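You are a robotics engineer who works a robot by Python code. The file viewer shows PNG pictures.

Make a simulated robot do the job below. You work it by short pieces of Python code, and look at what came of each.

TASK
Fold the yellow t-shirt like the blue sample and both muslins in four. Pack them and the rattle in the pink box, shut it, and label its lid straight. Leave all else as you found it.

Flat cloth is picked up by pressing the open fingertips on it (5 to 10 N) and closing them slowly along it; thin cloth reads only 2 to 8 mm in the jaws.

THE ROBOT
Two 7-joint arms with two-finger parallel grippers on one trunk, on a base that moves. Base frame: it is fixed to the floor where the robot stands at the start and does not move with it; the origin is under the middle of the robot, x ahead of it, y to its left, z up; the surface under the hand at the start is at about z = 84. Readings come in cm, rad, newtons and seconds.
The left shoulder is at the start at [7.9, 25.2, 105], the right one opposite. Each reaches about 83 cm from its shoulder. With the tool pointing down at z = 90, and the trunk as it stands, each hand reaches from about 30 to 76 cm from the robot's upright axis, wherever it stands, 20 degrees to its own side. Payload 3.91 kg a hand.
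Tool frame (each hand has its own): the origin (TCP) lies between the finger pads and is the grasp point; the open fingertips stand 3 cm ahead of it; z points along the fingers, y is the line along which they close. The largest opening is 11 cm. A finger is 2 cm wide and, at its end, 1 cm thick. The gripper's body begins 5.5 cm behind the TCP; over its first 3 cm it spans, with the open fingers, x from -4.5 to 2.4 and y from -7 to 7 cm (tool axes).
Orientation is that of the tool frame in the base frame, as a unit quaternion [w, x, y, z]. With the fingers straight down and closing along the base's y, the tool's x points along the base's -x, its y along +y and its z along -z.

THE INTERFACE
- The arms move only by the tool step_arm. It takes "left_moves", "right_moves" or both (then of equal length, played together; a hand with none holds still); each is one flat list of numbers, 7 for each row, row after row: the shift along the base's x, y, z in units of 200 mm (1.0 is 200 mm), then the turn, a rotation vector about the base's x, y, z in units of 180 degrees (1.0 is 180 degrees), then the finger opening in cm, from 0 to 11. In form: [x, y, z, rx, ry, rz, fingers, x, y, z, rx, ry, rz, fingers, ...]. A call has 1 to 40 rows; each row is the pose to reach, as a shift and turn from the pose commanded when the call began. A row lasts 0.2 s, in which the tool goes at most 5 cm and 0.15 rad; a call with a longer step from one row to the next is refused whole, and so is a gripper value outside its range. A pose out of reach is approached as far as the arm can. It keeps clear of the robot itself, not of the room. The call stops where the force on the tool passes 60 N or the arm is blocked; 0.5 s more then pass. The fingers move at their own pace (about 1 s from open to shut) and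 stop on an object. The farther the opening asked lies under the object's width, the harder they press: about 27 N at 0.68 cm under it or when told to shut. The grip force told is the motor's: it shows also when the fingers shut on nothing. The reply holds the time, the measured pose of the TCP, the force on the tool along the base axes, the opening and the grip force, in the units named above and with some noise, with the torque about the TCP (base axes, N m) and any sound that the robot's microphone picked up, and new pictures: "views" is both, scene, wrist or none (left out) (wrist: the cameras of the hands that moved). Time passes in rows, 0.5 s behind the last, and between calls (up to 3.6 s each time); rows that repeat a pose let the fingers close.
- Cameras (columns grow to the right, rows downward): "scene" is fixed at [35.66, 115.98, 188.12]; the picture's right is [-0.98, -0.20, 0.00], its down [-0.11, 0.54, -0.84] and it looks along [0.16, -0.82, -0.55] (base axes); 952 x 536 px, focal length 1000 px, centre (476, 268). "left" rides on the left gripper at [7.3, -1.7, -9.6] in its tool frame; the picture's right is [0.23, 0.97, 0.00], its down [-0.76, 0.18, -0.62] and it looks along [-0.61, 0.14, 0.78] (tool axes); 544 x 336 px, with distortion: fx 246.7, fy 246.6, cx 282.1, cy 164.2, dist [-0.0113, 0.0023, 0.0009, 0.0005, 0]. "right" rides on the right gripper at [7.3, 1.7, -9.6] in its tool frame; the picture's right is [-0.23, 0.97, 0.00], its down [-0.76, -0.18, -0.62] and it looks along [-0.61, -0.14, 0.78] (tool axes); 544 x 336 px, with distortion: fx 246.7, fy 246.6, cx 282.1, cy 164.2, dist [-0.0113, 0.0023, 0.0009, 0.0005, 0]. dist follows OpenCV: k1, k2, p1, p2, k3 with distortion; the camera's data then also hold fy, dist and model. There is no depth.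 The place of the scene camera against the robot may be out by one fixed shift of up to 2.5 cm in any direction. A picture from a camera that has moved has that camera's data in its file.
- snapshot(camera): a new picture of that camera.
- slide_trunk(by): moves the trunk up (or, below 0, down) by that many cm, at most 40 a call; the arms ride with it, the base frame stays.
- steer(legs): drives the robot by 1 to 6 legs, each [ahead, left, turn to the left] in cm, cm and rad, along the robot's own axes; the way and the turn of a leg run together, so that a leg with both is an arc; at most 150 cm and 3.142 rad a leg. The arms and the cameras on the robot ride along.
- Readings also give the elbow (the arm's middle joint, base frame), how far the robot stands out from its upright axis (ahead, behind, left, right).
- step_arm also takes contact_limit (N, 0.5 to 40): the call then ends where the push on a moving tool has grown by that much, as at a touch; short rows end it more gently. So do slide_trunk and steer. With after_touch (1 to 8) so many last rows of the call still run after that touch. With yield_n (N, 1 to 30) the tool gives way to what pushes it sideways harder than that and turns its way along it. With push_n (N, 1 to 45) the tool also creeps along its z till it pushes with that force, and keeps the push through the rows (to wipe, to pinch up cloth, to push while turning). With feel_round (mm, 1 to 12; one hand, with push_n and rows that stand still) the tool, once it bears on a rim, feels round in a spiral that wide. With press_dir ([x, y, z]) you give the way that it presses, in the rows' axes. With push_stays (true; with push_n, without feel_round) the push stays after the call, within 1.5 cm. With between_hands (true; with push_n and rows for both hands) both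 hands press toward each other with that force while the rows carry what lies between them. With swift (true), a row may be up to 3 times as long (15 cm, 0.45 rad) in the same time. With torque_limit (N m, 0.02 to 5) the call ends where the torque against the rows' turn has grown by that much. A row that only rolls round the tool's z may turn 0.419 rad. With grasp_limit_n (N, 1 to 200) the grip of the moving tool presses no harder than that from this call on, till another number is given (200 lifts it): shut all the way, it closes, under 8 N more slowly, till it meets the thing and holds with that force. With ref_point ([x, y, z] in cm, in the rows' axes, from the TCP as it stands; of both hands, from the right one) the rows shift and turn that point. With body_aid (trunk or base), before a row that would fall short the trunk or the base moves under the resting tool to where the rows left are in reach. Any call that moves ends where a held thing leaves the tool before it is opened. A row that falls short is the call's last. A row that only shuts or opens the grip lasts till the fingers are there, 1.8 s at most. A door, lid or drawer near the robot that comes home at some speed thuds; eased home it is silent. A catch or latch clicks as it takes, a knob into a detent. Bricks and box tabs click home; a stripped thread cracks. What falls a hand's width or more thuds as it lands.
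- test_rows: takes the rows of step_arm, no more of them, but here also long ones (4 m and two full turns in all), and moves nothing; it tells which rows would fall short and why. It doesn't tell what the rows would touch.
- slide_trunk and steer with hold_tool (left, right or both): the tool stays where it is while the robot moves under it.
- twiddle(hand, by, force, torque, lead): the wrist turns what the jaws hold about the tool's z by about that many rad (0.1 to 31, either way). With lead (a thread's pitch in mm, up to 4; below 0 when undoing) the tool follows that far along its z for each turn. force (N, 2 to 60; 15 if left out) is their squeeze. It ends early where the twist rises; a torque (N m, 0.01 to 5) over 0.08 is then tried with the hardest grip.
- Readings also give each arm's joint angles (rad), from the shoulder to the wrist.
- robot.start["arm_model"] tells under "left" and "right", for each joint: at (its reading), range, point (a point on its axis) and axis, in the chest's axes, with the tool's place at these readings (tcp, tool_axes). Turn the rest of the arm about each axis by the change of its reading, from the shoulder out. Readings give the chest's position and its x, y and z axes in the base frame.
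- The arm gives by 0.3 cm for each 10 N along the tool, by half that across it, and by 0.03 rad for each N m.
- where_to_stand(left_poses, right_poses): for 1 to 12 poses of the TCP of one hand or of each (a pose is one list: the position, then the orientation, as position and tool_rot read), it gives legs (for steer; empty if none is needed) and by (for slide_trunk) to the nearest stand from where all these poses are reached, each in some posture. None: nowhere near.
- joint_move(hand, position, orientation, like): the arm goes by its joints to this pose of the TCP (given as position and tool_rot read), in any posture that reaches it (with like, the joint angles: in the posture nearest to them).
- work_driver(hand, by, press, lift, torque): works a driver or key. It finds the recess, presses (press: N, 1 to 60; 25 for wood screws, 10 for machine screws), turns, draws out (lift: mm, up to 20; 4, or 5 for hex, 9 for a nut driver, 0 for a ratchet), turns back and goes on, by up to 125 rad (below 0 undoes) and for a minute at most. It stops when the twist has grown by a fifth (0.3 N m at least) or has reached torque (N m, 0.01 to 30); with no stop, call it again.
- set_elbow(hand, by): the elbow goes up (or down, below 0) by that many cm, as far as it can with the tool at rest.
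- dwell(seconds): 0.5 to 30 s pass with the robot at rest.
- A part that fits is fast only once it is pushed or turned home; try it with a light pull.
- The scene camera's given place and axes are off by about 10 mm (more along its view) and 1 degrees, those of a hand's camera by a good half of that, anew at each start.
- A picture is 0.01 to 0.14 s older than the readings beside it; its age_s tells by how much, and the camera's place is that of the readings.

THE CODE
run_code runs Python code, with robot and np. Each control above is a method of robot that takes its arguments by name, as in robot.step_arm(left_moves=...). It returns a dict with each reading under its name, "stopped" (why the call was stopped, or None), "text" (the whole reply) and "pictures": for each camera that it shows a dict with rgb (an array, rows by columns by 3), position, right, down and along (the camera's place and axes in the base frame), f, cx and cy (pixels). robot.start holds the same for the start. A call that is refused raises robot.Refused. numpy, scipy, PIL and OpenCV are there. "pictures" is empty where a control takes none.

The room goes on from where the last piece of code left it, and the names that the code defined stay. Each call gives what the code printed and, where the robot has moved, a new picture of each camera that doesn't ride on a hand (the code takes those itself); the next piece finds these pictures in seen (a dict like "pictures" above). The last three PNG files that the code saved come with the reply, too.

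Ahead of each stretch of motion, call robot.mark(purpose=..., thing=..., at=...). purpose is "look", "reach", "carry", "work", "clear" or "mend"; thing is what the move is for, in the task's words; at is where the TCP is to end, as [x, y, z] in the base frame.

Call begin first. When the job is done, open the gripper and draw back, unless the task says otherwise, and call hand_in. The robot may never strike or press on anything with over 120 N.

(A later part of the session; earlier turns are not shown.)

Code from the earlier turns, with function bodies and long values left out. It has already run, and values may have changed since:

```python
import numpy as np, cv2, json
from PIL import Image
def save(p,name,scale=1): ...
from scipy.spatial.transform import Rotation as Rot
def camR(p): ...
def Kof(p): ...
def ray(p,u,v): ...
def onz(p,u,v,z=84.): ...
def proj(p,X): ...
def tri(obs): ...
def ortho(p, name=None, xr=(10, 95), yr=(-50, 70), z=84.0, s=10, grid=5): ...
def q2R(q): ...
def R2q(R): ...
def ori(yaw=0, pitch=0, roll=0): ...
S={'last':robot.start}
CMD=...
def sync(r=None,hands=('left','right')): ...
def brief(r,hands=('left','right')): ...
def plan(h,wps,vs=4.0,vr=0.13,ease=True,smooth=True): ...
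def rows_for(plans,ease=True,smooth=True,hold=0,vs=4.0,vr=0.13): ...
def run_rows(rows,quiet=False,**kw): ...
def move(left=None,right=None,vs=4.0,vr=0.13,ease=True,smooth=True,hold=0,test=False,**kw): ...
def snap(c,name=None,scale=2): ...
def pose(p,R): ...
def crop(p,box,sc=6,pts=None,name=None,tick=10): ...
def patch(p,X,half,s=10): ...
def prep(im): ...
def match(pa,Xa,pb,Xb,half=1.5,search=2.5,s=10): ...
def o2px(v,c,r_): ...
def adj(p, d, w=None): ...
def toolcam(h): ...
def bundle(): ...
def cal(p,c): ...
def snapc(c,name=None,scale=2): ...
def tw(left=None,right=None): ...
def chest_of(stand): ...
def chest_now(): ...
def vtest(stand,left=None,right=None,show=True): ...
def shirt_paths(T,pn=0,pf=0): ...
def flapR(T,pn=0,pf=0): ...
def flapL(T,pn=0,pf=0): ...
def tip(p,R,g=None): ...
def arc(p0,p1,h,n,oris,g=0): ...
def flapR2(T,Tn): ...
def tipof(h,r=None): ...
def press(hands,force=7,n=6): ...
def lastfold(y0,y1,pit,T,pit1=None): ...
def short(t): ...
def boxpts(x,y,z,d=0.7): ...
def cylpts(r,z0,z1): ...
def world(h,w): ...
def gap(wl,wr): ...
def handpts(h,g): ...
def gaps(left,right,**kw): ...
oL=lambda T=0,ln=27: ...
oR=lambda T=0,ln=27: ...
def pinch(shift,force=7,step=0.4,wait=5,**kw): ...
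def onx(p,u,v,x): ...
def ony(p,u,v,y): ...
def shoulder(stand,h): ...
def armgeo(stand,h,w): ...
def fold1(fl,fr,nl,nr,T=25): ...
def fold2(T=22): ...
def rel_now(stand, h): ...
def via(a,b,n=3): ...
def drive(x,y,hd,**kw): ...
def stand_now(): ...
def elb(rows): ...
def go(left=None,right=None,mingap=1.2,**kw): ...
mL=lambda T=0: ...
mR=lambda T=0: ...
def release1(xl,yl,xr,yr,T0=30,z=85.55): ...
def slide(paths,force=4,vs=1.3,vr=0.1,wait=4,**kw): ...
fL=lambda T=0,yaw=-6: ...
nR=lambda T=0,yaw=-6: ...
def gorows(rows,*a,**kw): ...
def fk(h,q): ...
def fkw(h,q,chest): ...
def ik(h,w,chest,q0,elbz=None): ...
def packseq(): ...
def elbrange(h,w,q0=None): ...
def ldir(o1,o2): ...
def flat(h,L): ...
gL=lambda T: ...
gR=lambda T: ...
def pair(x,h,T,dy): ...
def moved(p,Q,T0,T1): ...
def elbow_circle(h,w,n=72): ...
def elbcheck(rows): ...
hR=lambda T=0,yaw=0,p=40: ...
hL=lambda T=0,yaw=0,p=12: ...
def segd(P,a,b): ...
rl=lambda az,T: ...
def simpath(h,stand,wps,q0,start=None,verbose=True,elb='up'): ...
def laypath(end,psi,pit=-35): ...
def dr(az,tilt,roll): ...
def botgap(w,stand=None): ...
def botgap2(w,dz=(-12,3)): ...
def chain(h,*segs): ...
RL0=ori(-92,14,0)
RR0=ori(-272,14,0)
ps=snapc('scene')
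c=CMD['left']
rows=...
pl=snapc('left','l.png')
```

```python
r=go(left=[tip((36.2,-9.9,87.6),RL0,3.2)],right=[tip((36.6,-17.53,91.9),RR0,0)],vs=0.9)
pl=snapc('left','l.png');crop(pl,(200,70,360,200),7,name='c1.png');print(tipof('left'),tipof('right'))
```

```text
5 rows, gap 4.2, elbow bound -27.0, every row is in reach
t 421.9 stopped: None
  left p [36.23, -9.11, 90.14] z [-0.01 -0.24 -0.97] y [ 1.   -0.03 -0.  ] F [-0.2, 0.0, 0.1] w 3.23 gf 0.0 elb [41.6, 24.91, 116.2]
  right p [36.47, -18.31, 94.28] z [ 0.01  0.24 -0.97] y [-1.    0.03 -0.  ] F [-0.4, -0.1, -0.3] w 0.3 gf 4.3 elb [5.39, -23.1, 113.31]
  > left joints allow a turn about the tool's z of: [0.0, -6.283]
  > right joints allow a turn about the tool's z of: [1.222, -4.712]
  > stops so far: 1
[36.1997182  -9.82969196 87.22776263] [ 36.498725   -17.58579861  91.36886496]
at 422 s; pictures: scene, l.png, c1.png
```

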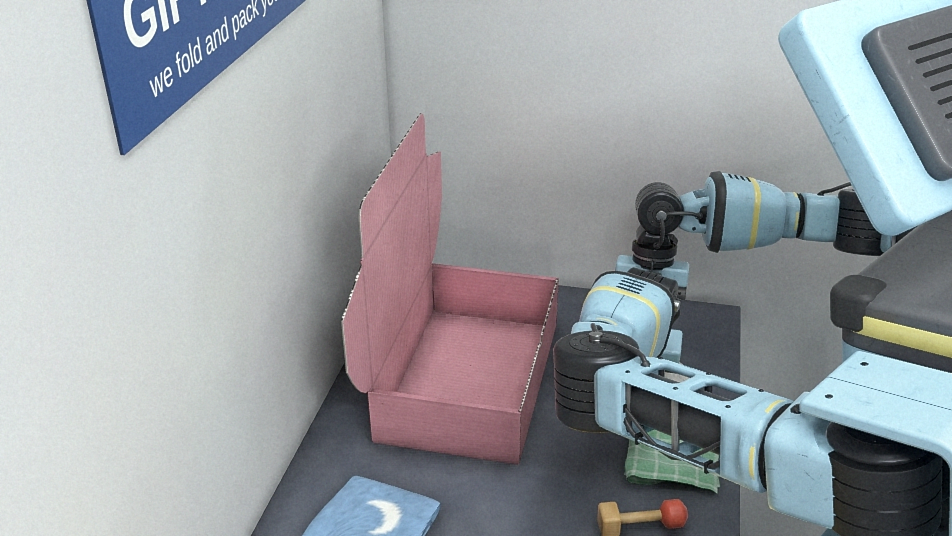

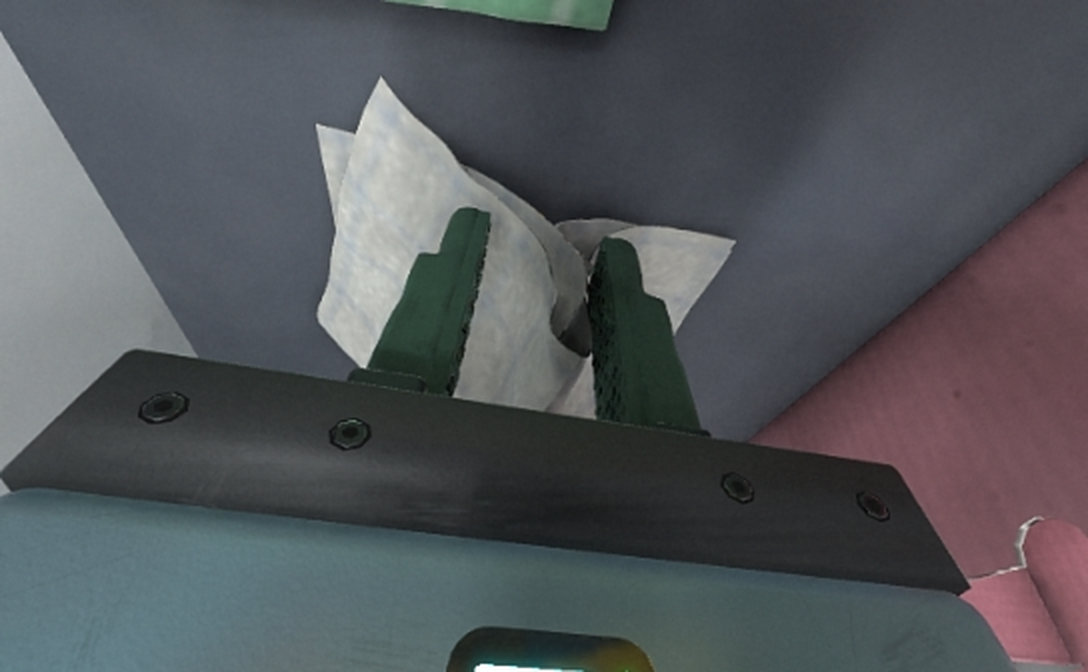

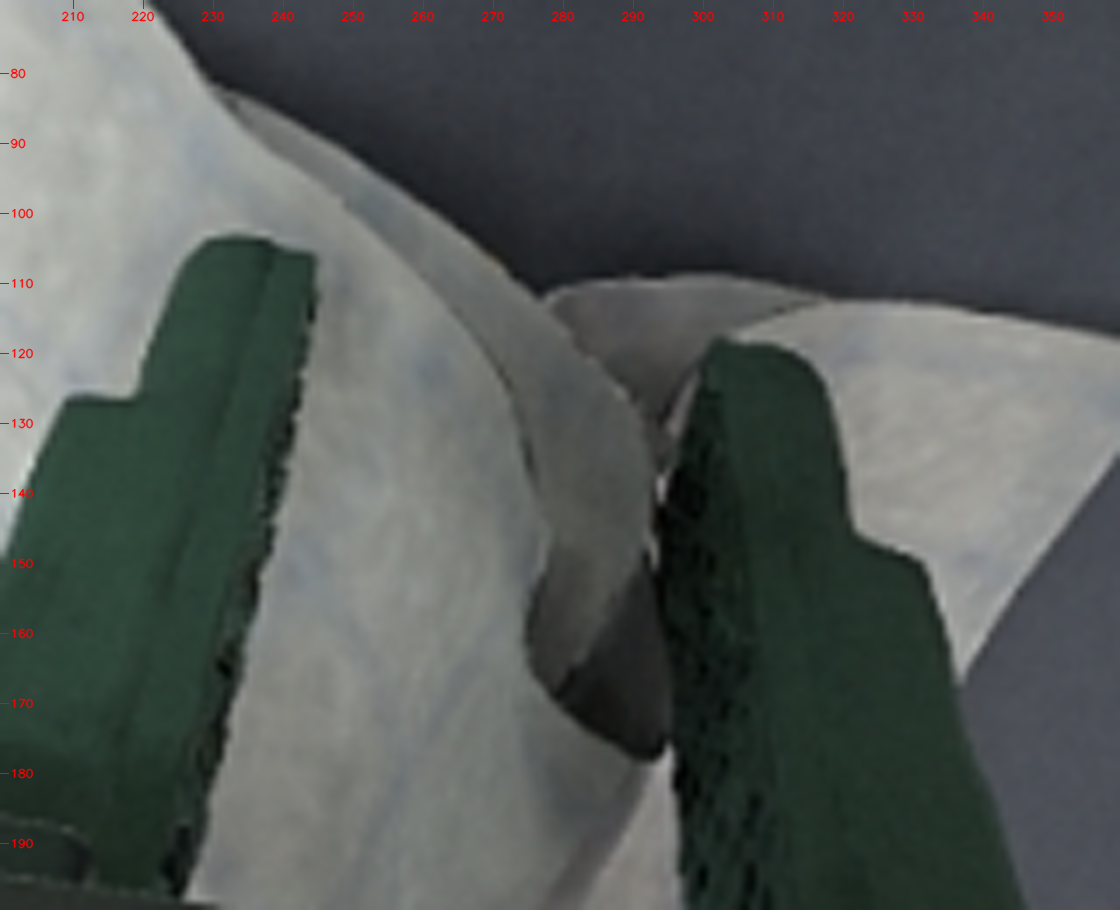

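```python
for n,uv,z in[('top -x',(190.5,39),84.8),('low -x',(158.5,62),84.4),('+x',(367.5,120.5),84.5),('fold -x',(159,159),84.6)]:print(n,np.round(onz(pl,*uv,z),1))
for uv in[(293,146),(292,177)]:print([np.round(ony(pl,*uv,y),1) for y in(-8.5,-9.5,-10.5)])
pr=snapc('right','r.png')
```

```text
top -x [31.2 -6.9 84.8]
low -x [29.  -9.1 84.4]
+x [ 43.2 -10.2  84.5]
fold -x [ 27.3 -19.   84.6]
[array([37.4, -8.5, 89.8]), array([37.7, -9.5, 88.9]), array([ 37.9, -10.5,  88. ])]
[array([37.4, -8.5, 91.7]), array([37.7, -9.5, 91. ]), array([ 37.9, -10.5,  90.3])]
at 422 s; pictures: r.png
```

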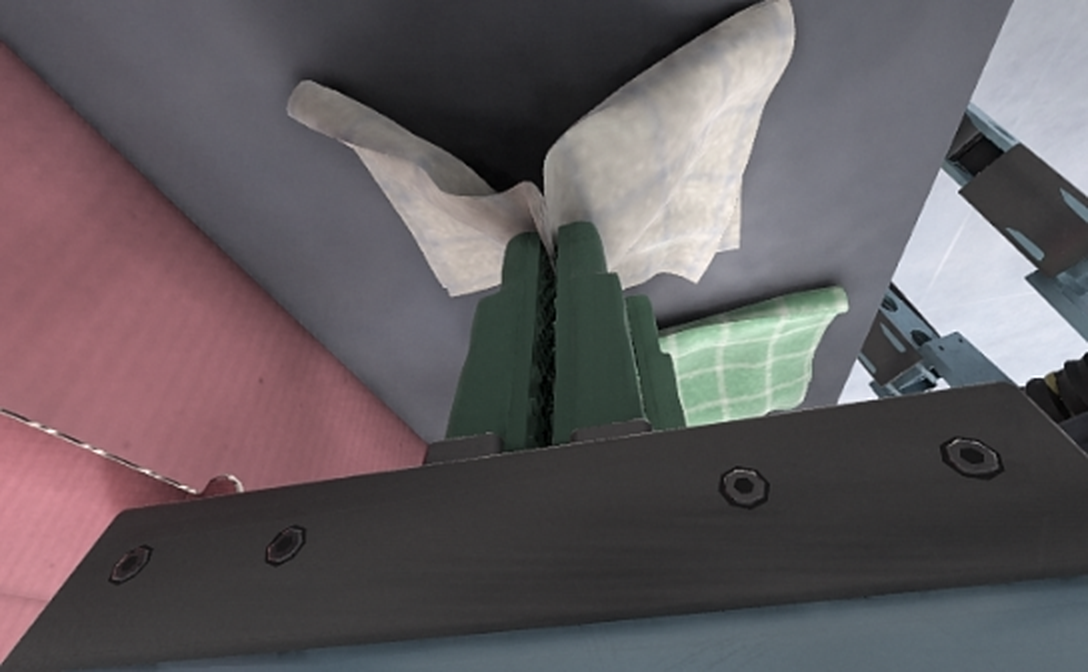

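```python
r=go(left=[tip((36.9,-10.5,87.3),RL0,3.0),tip((37.0,-10.6,87.2),RL0,1.5)],vs=0.4,quiet=True)
c=CMD['left'];r=gorows({'left':[(c['p'],c['R'],g) for g in(0.8,0,0,0)]})
pl=snapc('left','l1.png')
robot.mark(purpose='work',thing='grey muslin',at=[37,-9,100])
r=go(left=[tip((36.7,-10.3,90.7),RL0,0),tip((38.5,-10.1,96.3),RL0,0)],right=[tip((36.8,-17.55,92.6),RR0,0),tip((39.1,-17.55,98.1),RR0,0)],vs=1.3,hold=2)
pr=snapc('right','r.png'); pl=snapc('left','l.png');print(tipof('left'),tipof('right'))
```

```text
4 rows, gap 3.9, elbow bound -27.0, every row is in reach
4 rows, gap 3.9, elbow bound -27.0, every row is in reach
t 425.0 stopped: None
  left p [37.08, -9.85, 89.8] z [-0.01 -0.24 -0.97] y [ 1.   -0.03 -0.  ] F [-0.2, 0.0, 0.2] w 0.33 gf 26.9 elb [41.09, 24.39, 116.0]
  > left joints allow a turn about the tool's z of: [0.0, -6.283]
  > stops so far: 1
11 rows, gap 3.4, elbow bound -27.0, every row is in reach
t 427.3 stopped: None
  left p [38.63, -9.33, 98.84] z [-0.01 -0.24 -0.97] y [ 1.   -0.03 -0.  ] F [-0.3, -0.7, -0.2] w 0.33 gf 27.2 elb [43.01, 25.59, 120.82]
  right p [38.93, -18.29, 100.45] z [ 0.01  0.24 -0.97] y [-1.    0.03 -0.  ] F [-0.4, 0.3, -0.1] w 0.3 gf 4.5 elb [7.99, -22.3, 116.6]
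  > left joints allow a turn about the tool's z of: [0.0, -6.283]
  > right joints allow a turn about the tool's z of: [1.222, -4.712]
  > stops so far: 1
[ 38.60295919 -10.04560965  95.92672493] [ 38.958725   -17.56579861  97.53886496]
at 428 s; pictures: scene, l1.png, r.png, l.png
```

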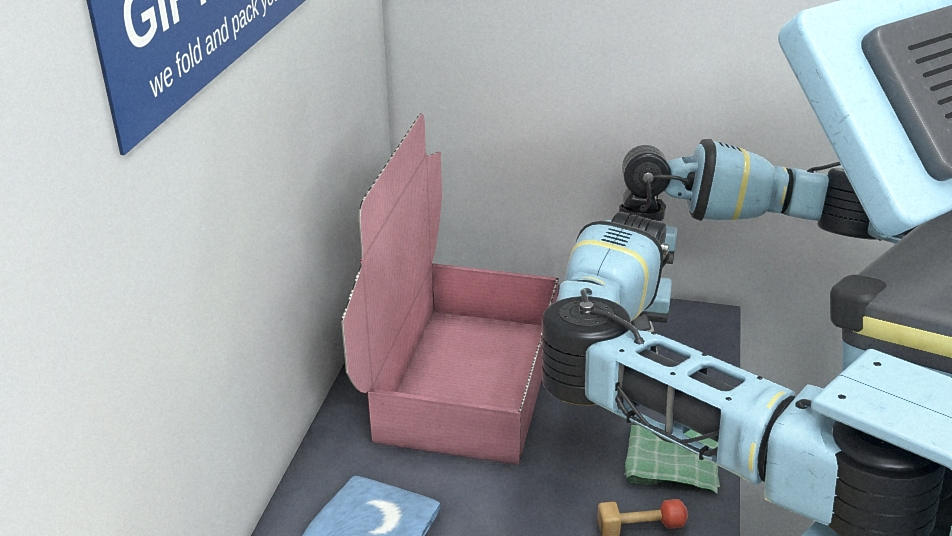

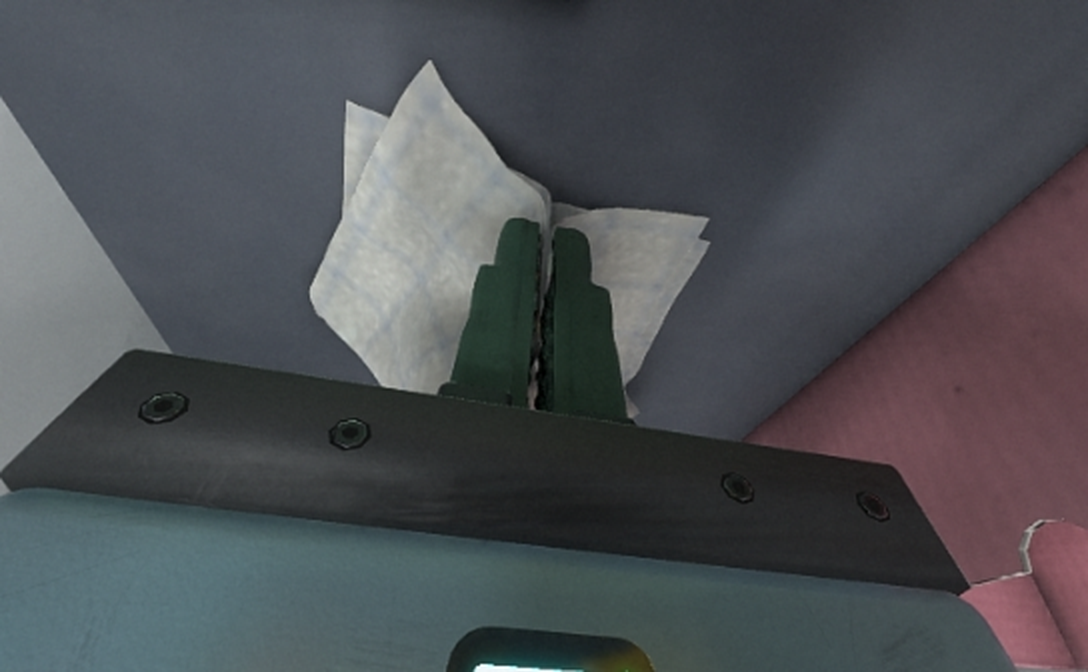

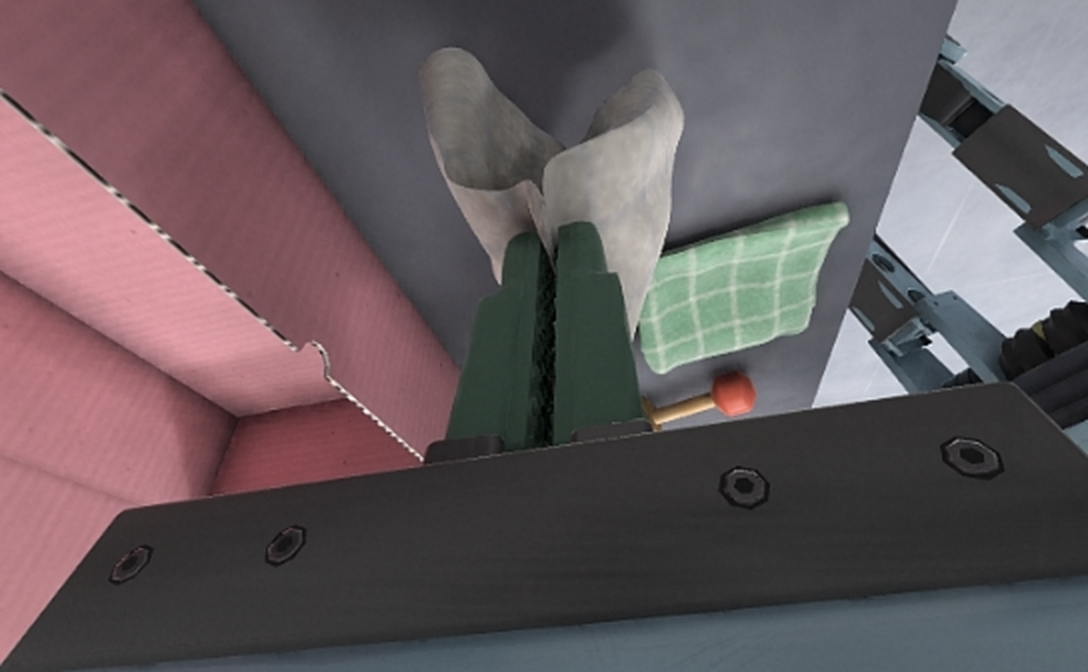

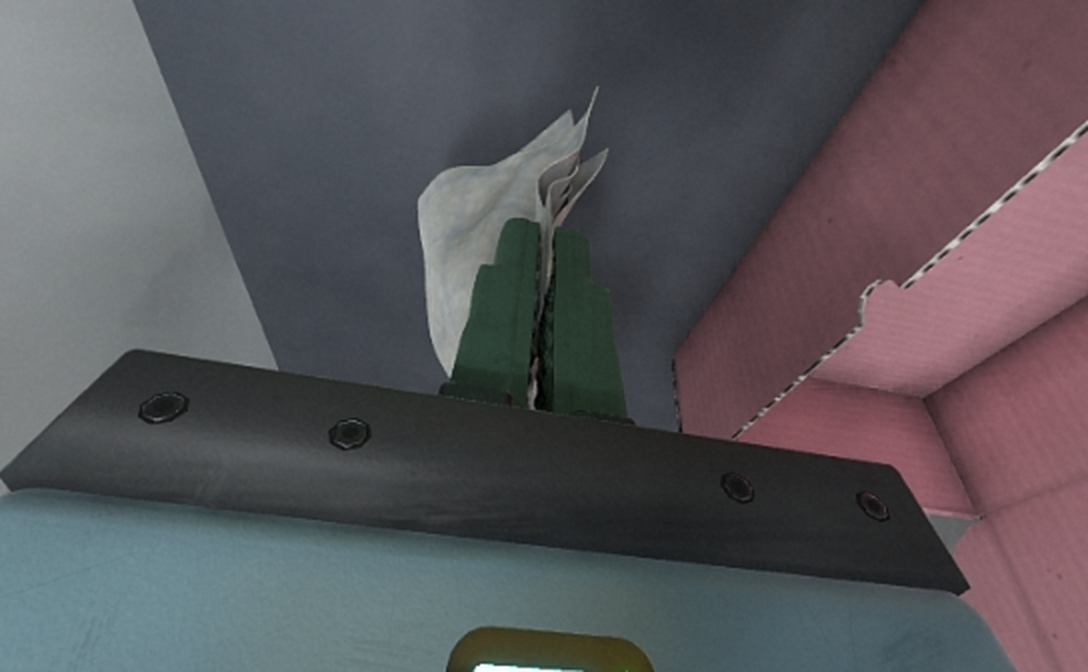

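```python
def gpair(x,h,T,dl,dx,dy=0):
    Q=Rot.from_euler('z',dy,degrees=True);c=np.array([x,-13.8,84.25+h+0.5])
    return tip(c+Q.apply([dx,3.75,-dl-0.12]),Q*ori(-92,14,T),0),tip(c+Q.apply([0,-3.75,0]),Q*ori(-272,14,-T),0)
PROF=[(42,13.3,22,1.5,0),(42.3,12,36,1.2,0.2),(39.3,9,38,1.0,0.3),(36.2,6.3,38,0.7,0.4),(33,3.8,38,0.3,0.4),(30.5,2.2,38,0,0.4),(28,1.7,38,0,0.4)]
W_=[gpair(*p) for p in PROF]
rows=rows_for({'left':plan('left',[w[0] for w in W_],1.4,0.09),'right':plan('right',[w[1] for w in W_],1.4,0.09)},hold=1)
elbcheck(rows);gorows(rows,dry=True)
print([min(world(h,w)[:,2].min() for w in rows[h]) for h in rows])
```

```text
left 
  0: low 104 up 133 j5 -1.07 j6 0.76 j7 -3.00 e0.0 d54
  3: low 102 up 137 j5 -1.11 j6 0.57 j7 -2.80 e0.0 d53
  6: low 100 up 136 j5 -1.59 j6 0.70 j7 -2.36 e0.0 d52
  9: low 99 up 133 j5 -1.77 j6 0.84 j7 -2.21 e0.0 d52
  12: low 98 up 130 j5 -1.88 j6 0.96 j7 -2.15 e0.0 d52
  15: low 97 up 127 j5 -1.98 j6 1.09 j7 -2.13 e0.0 d52
  18: low 96 up 123 j5 -2.09 j6 1.22 j7 -2.13 e0.0 d53
  21: low 96 up 121 j5 -2.15 j6 1.30 j7 -2.14 e0.0 d53
right 
  0: low 108 up 134 j5 -0.42 j6 1.01 j7 1.35 e0.0 d58
  3: low 104 up 135 j5 -0.41 j6 0.66 j7 1.28 e0.0 d55
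  6: low 100 up 134 j5 -0.36 j6 0.28 j7 1.09 e0.0 d51
  9: low 97 up 133 j5 -0.33 j6 0.12 j7 0.96 e0.0 d49
  12: low 95 up 131 j5 -0.69 j6 0.04 j7 1.23 e0.0 d47
  15: low 94 up 129 j5 -2.56 j6 0.04 j7 3.00 e0.0 d46
  18: low 92 up 126 j5 -2.69 j6 0.09 j7 3.00 e0.0 d44
  21: low 92 up 126 j5 -2.74 j6 0.11 j7 3.00 e0.0 d43
22 rows, gap 3.4, elbow bound -32.1, every row is in reach
NOT MOVED
[np.float64(85.52370146940888), np.float64(85.64370146940888)]
at 428 s; pictures: scene
```

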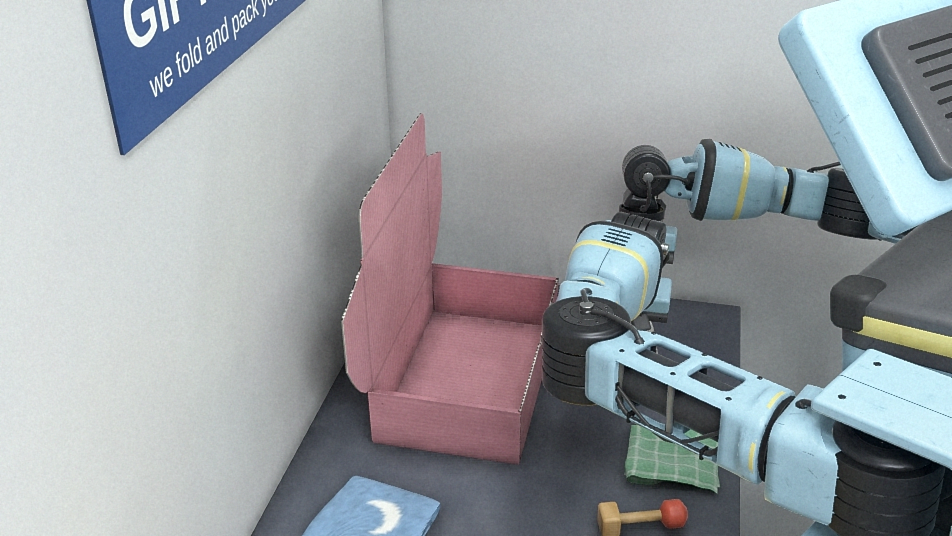

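```python
robot.mark(purpose='work',thing='grey muslin',at=[float(v) for v in W_[-1][1][0]])
allrows=rows
k=11
r=gorows({h:L[:k] for h,L in allrows.items()})
pr=snapc('right','r.png'); pl=snapc('left','l.png');print(tipof('left'),tipof('right'))
```

```text
11 rows, gap 3.5, elbow bound -30.9, every row is in reach
t 430.3 stopped: None
  left p [37.56, -9.26, 94.27] z [ 0.59 -0.25 -0.77] y [ 0.79 -0.03  0.61] F [0.0, -0.9, -0.7] w 0.33 gf 26.9 elb [39.22, 20.81, 121.31]
  right p [37.0, -18.28, 95.25] z [ 0.6   0.22 -0.76] y [-0.79  0.03 -0.61] F [-0.4, 0.9, 0.4] w 0.28 gf 4.2 elb [-5.1, -26.11, 109.1]
  > left joints allow a turn about the tool's z of: [0.698, -5.934]
  > right joints allow a turn about the tool's z of: [1.396, -4.712]
  > stops so far: 1
[ 39.3154646  -10.02416714  91.96036959] [ 38.81257856 -17.60771753  92.95596529]
at 431 s; pictures: scene, r.png, l.png
```

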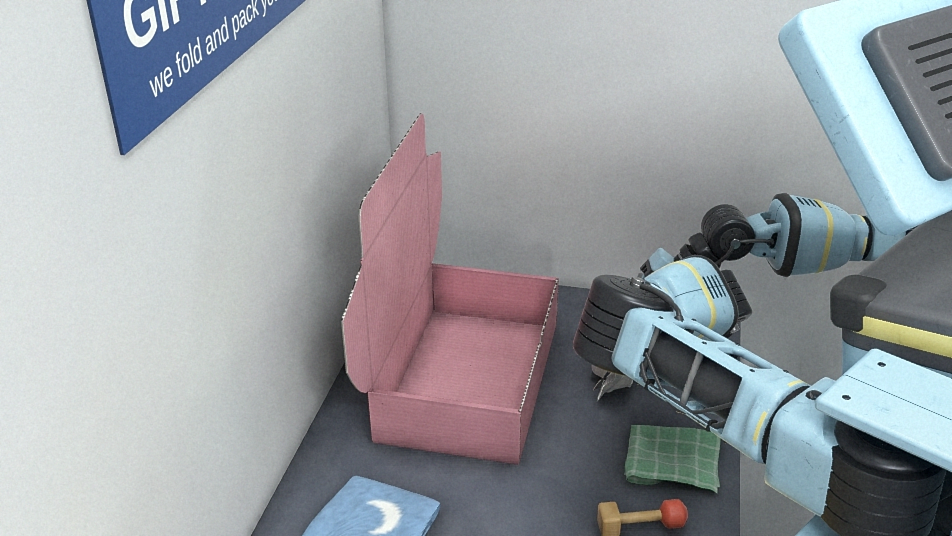

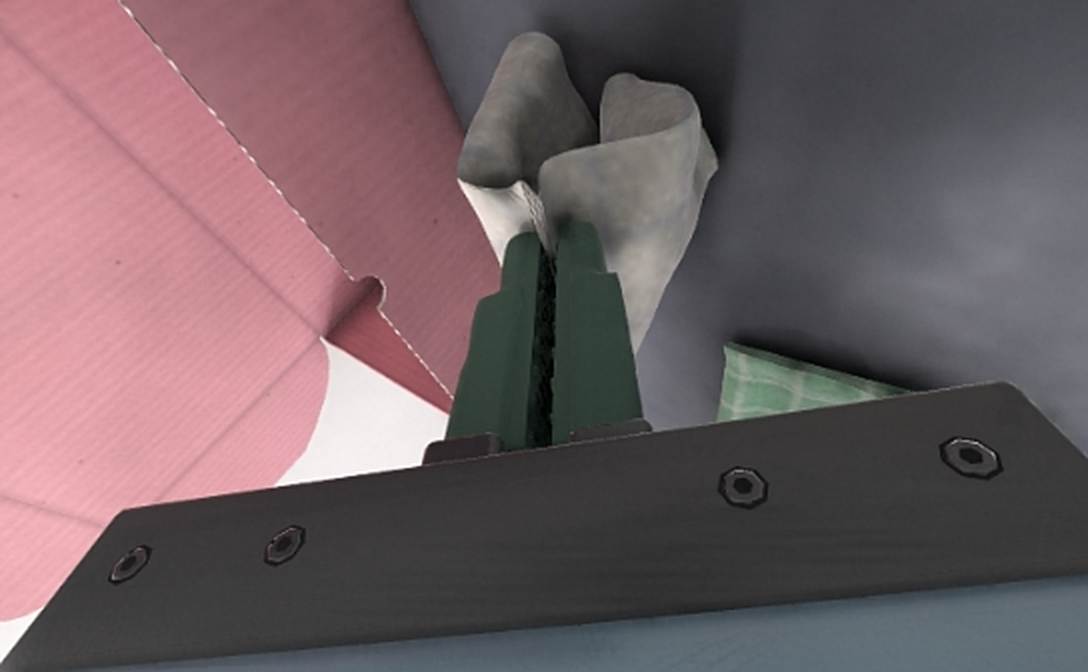

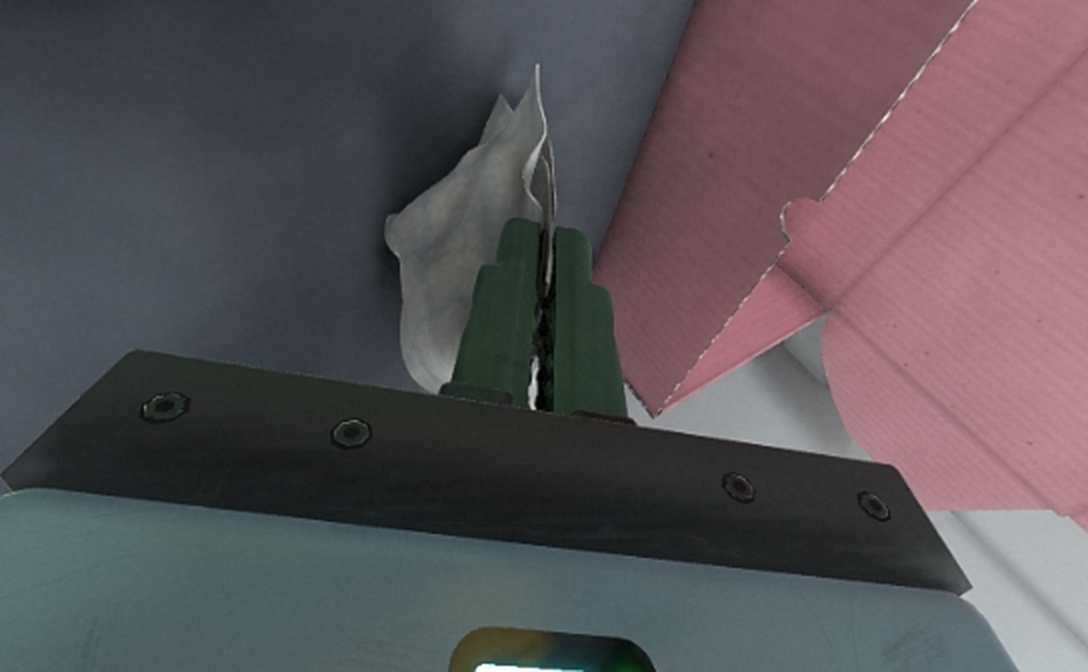

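```python
r=gorows({h:L[k:] for h,L in allrows.items()})
pr=snapc('right','r.png'); pl=snapc('left','l.png');print(tipof('left'),tipof('right'))
ps=snapc('scene')
Image.fromarray(np.hstack([ortho(p,None,xr=(22,44),yr=(-24,-4),z=84.8,s=28,grid=2) for p in(pl,pr,ps)])).save('o.png')
```

```text
11 rows, gap 3.4, elbow bound -32.1, every row is in reach
t 433.5 stopped: None
  left p [26.72, -9.26, 88.32] z [ 0.58 -0.25 -0.77] y [ 0.79 -0.03  0.61] F [0.4, -2.2, -1.8] w 0.33 gf 27.0 elb [33.29, 16.98, 116.3]
  right p [26.06, -18.22, 88.23] z [ 0.6   0.23 -0.77] y [-0.79  0.03 -0.61] F [-0.7, 2.4, 1.5] w 0.3 gf 4.1 elb [-15.49, -26.69, 108.31]
  > left joints allow a turn about the tool's z of: [0.349, -5.585]
  > right joints allow a turn about the tool's z of: [1.396, -6.109]
  > stops so far: 1
[ 28.47243166 -10.01861752  86.00624056] [ 27.8654901  -17.53954554  85.93278707]
at 433 s; pictures: scene, r.png, l.png, o.png
```

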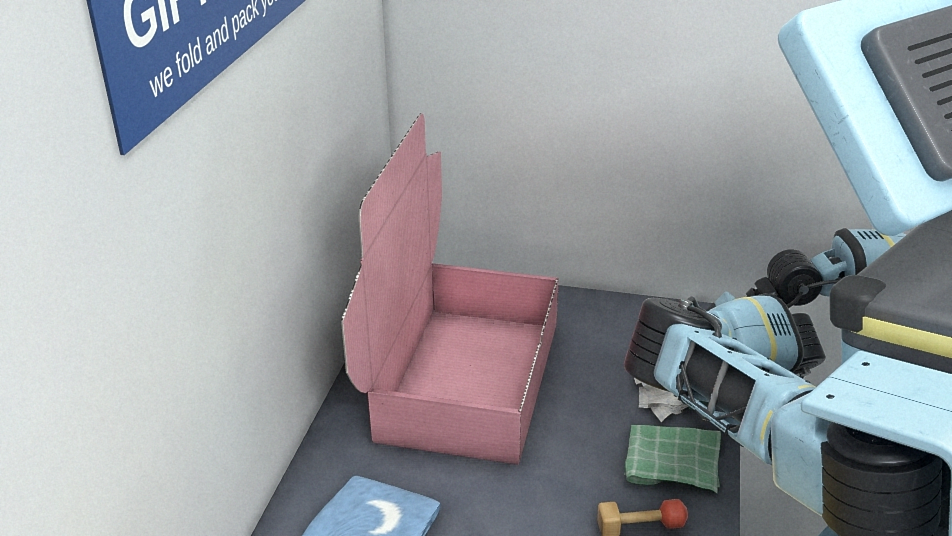

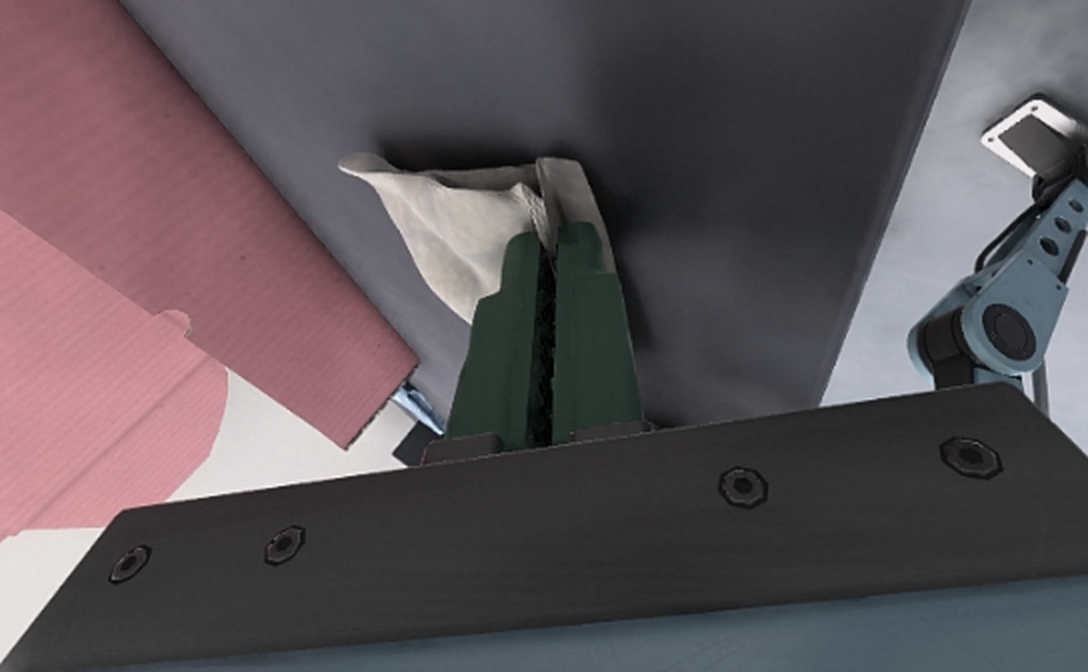

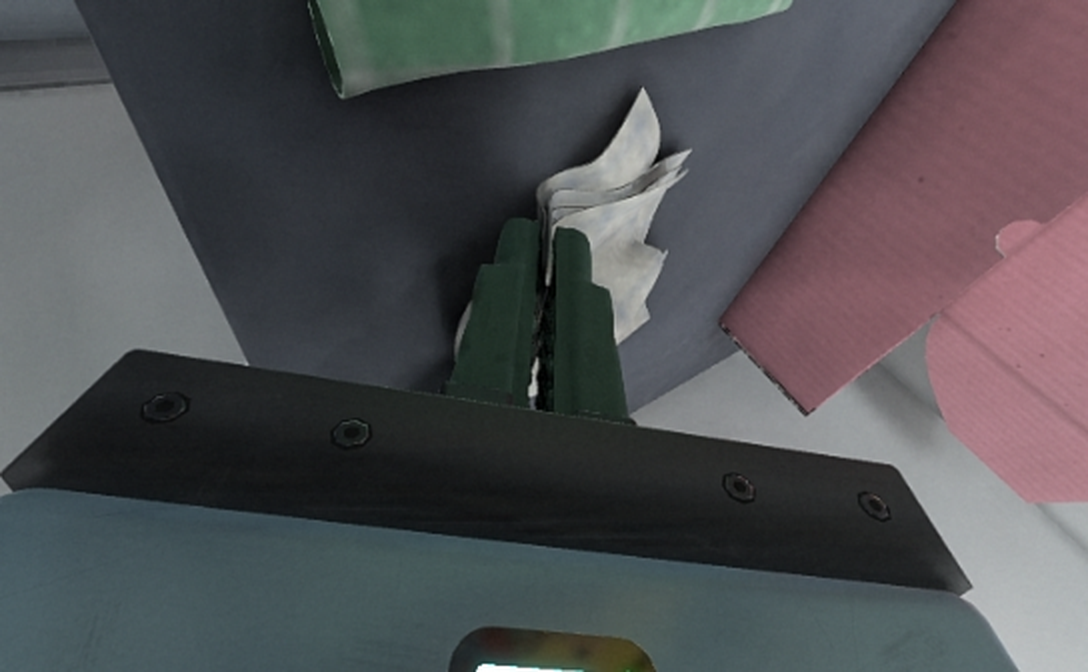

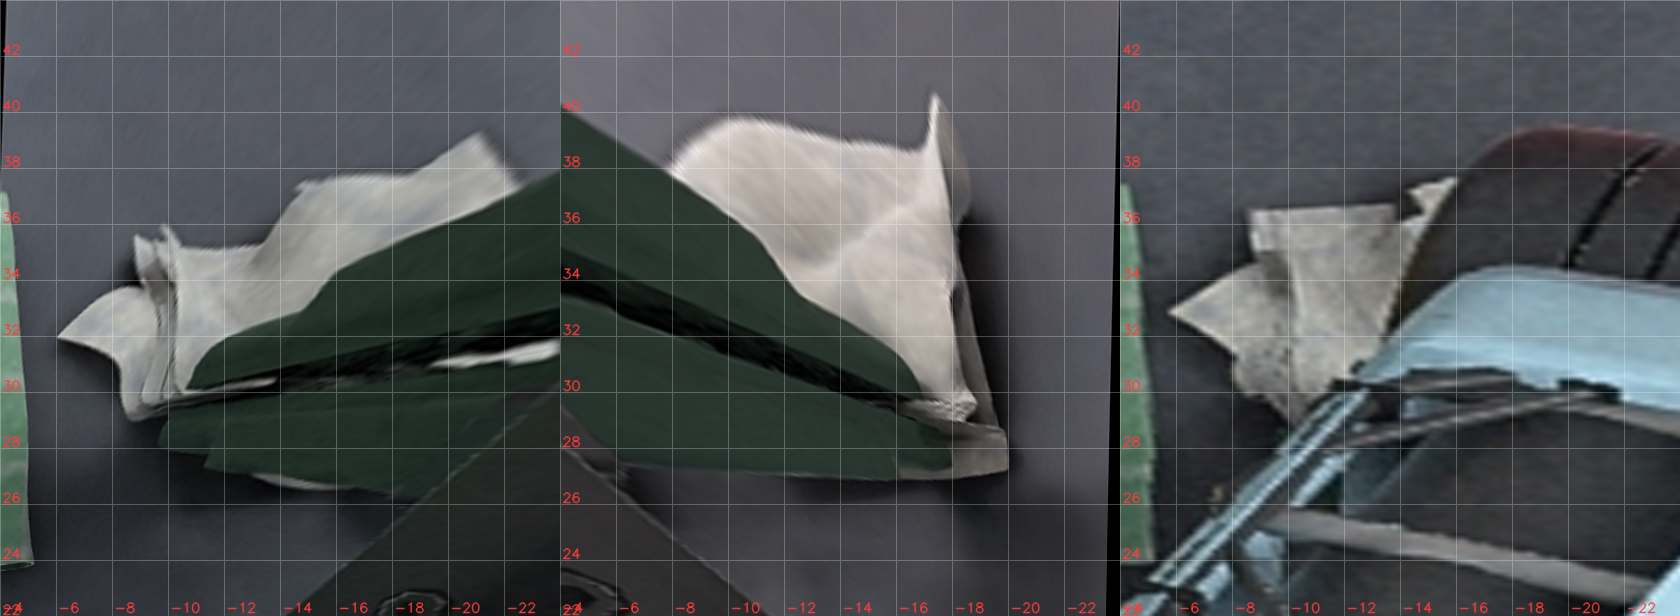

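```python
rows={}
for h,sg in(('left',1),('right',-1)):
    c=CMD[h];zf=c['R'].apply([0,0,1]);zf=np.array([zf[0],0,zf[2]]);zf/=np.linalg.norm(zf);p0_=c['p'].copy()
    Rv=ori(-92,14,14) if h=='left' else ori(-272,14,-14)
    t1=np.array([27.5,-13.8+sg*6.5,97])
    rows[h]=[(p0_,c['R'],1.3)]*3+chain(h,([(p0_-0.6*zf+[0,0,0.2],c['R'],2.0),(p0_-2.6*zf,c['R'],2.8),(p0_-5.6*zf,c['R'],3.0)],1.0,0.1,False),([tip(t1,Rv,6)],2.5,0.1,True))
n=max(len(L) for L in rows.values());rows={h:L+[L[-1]]*(n-len(L)) for h,L in rows.items()}
robot.mark(purpose='clear',thing='grey muslin',at=[27,-7,100])
r=gorows(rows)
pr=snapc('right','r.png'); pl=snapc('left','l.png');ps=snapc('scene')
Image.fromarray(np.hstack([ortho(p,None,xr=(20,42),yr=(-24,-4),z=84.8,s=28,grid=2) for p in(pl,pr,ps)])).save('o.png')
```

```text
15 rows, gap 3.4, elbow bound -32.3, every row is in reach
t 437.2 stopped: None
  left p [26.89, -6.52, 99.56] z [ 0.22 -0.24 -0.94] y [ 0.97 -0.03  0.24] F [-0.3, 0.1, 0.1] w 6.0 gf 0.0 elb [40.89, 22.9, 119.78]
  right p [26.69, -21.13, 99.36] z [ 0.24  0.23 -0.94] y [-0.97  0.04 -0.24] F [-0.4, -0.1, 0.2] w 5.95 gf 0.0 elb [-8.29, -28.79, 113.71]
  > left joints allow a turn about the tool's z of: [0.698, -5.934]
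  > right joints allow a turn about the tool's z of: [1.222, -4.712]
  > stops so far: 1
at 437 s; pictures: scene, r.png, l.png, o.png
```

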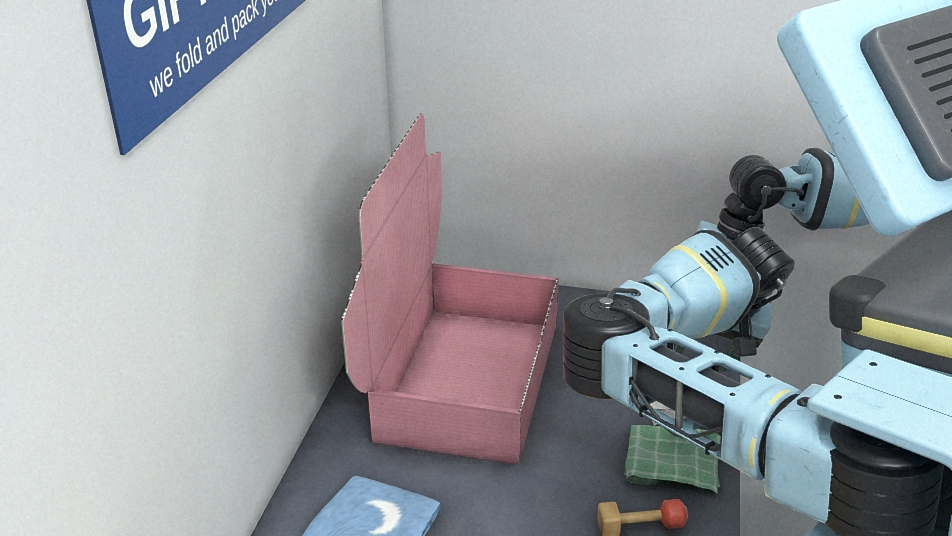

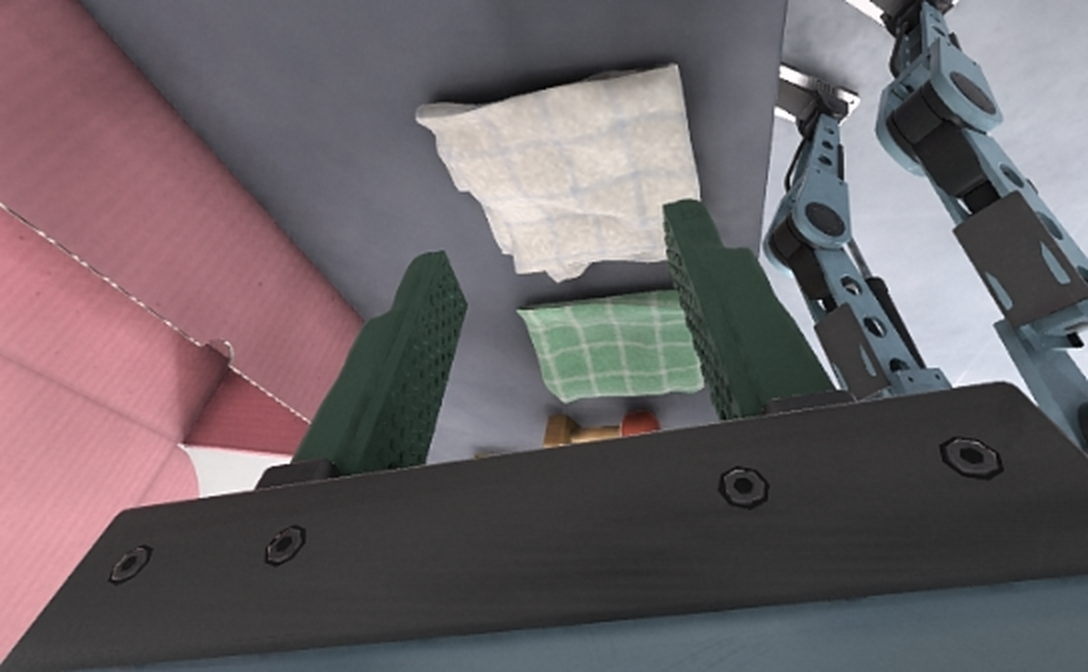

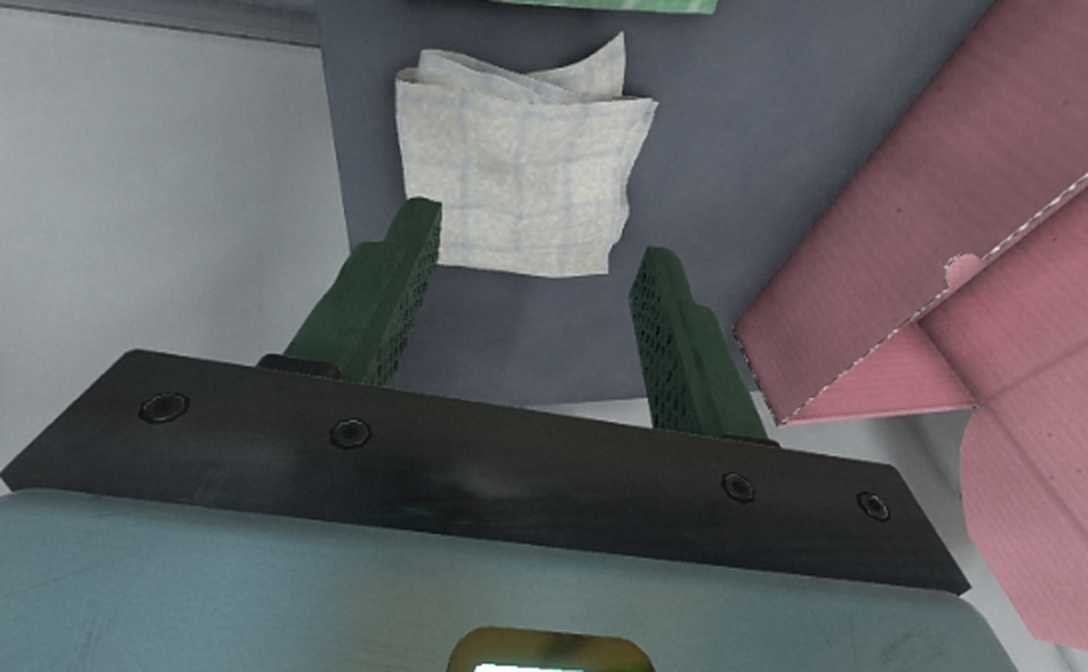

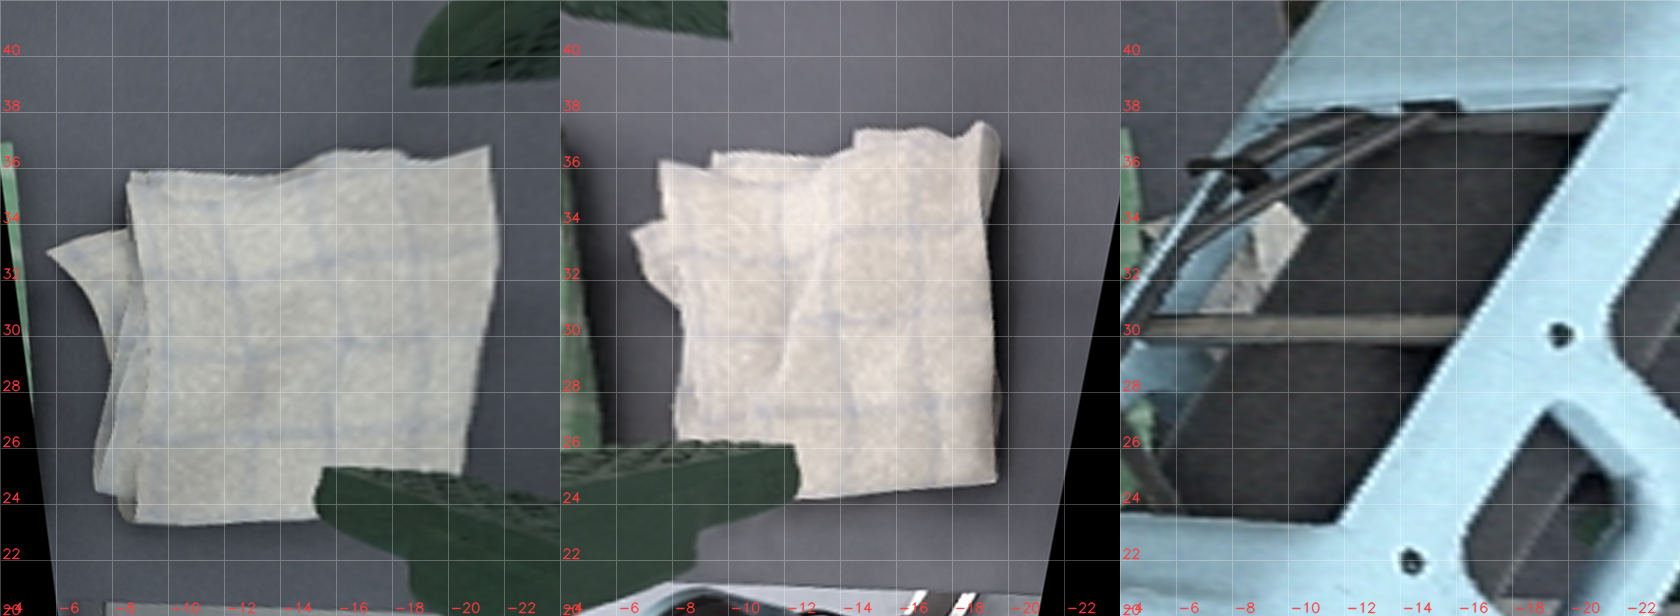

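```python
GREY_L,GREY_R=pl,pr
sync(S['last'])
RG=ori(3,-8,3)
print('outer finger lower?',RG.apply([0,-1,0]))
WL=[tip((29,-4,95),ori(-50,4,8),4.5),tip((30.3,-3.5,89),RG,3.7)]
robot.mark(purpose='reach',thing='green muslin',at=[float(v) for v in WL[-1][0]])
rows=rows_for({'left':plan('left',WL,3,0.13)});elbcheck(rows)
r=gorows(rows)
pl=snapc('left','l.png');print(tipof('left'))
ortho(pl,'o.png',xr=(20,42),yr=(-12,12),z=84.7,s=32,grid=2);
```

```text
outer finger lower? [ 0.05226423 -0.99726095 -0.05233596]
left 
  0: low 99 up 141 j5 -1.20 j6 0.57 j7 -2.35 e0.0 d47
  2: low 100 up 140 j5 -1.06 j6 0.65 j7 -2.26 e0.0 d48
  4: low 100 up 139 j5 -0.93 j6 0.73 j7 -2.16 e0.0 d49
  6: low 101 up 138 j5 -0.80 j6 0.79 j7 -2.07 e0.0 d51
  8: low 101 up 137 j5 -0.66 j6 0.79 j7 -1.97 e0.0 d52
  10: low 101 up 136 j5 -0.52 j6 0.77 j7 -1.87 e0.0 d52
  12: low 100 up 134 j5 -0.50 j6 0.77 j7 -1.71 e0.0 d53
  14: low 100 up 133 j5 -0.49 j6 0.75 j7 -1.58 e0.0 d54
15 rows, gap 8.0, elbow bound -32.1, every row is in reach
t 440.7 stopped: None
  left p [30.74, -3.61, 91.88] z [-0.14  0.04 -0.99] y [-0.05  1.    0.05] F [-0.2, 0.0, 0.2] w 3.75 gf 0.0 elb [40.0, 25.71, 110.9]
  > left joints allow a turn about the tool's z of: [1.745, -4.363]
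  > stops so far: 1
[30.3174898  -3.48420193 88.91256677]
at 441 s; pictures: scene, l.png, o.png
```

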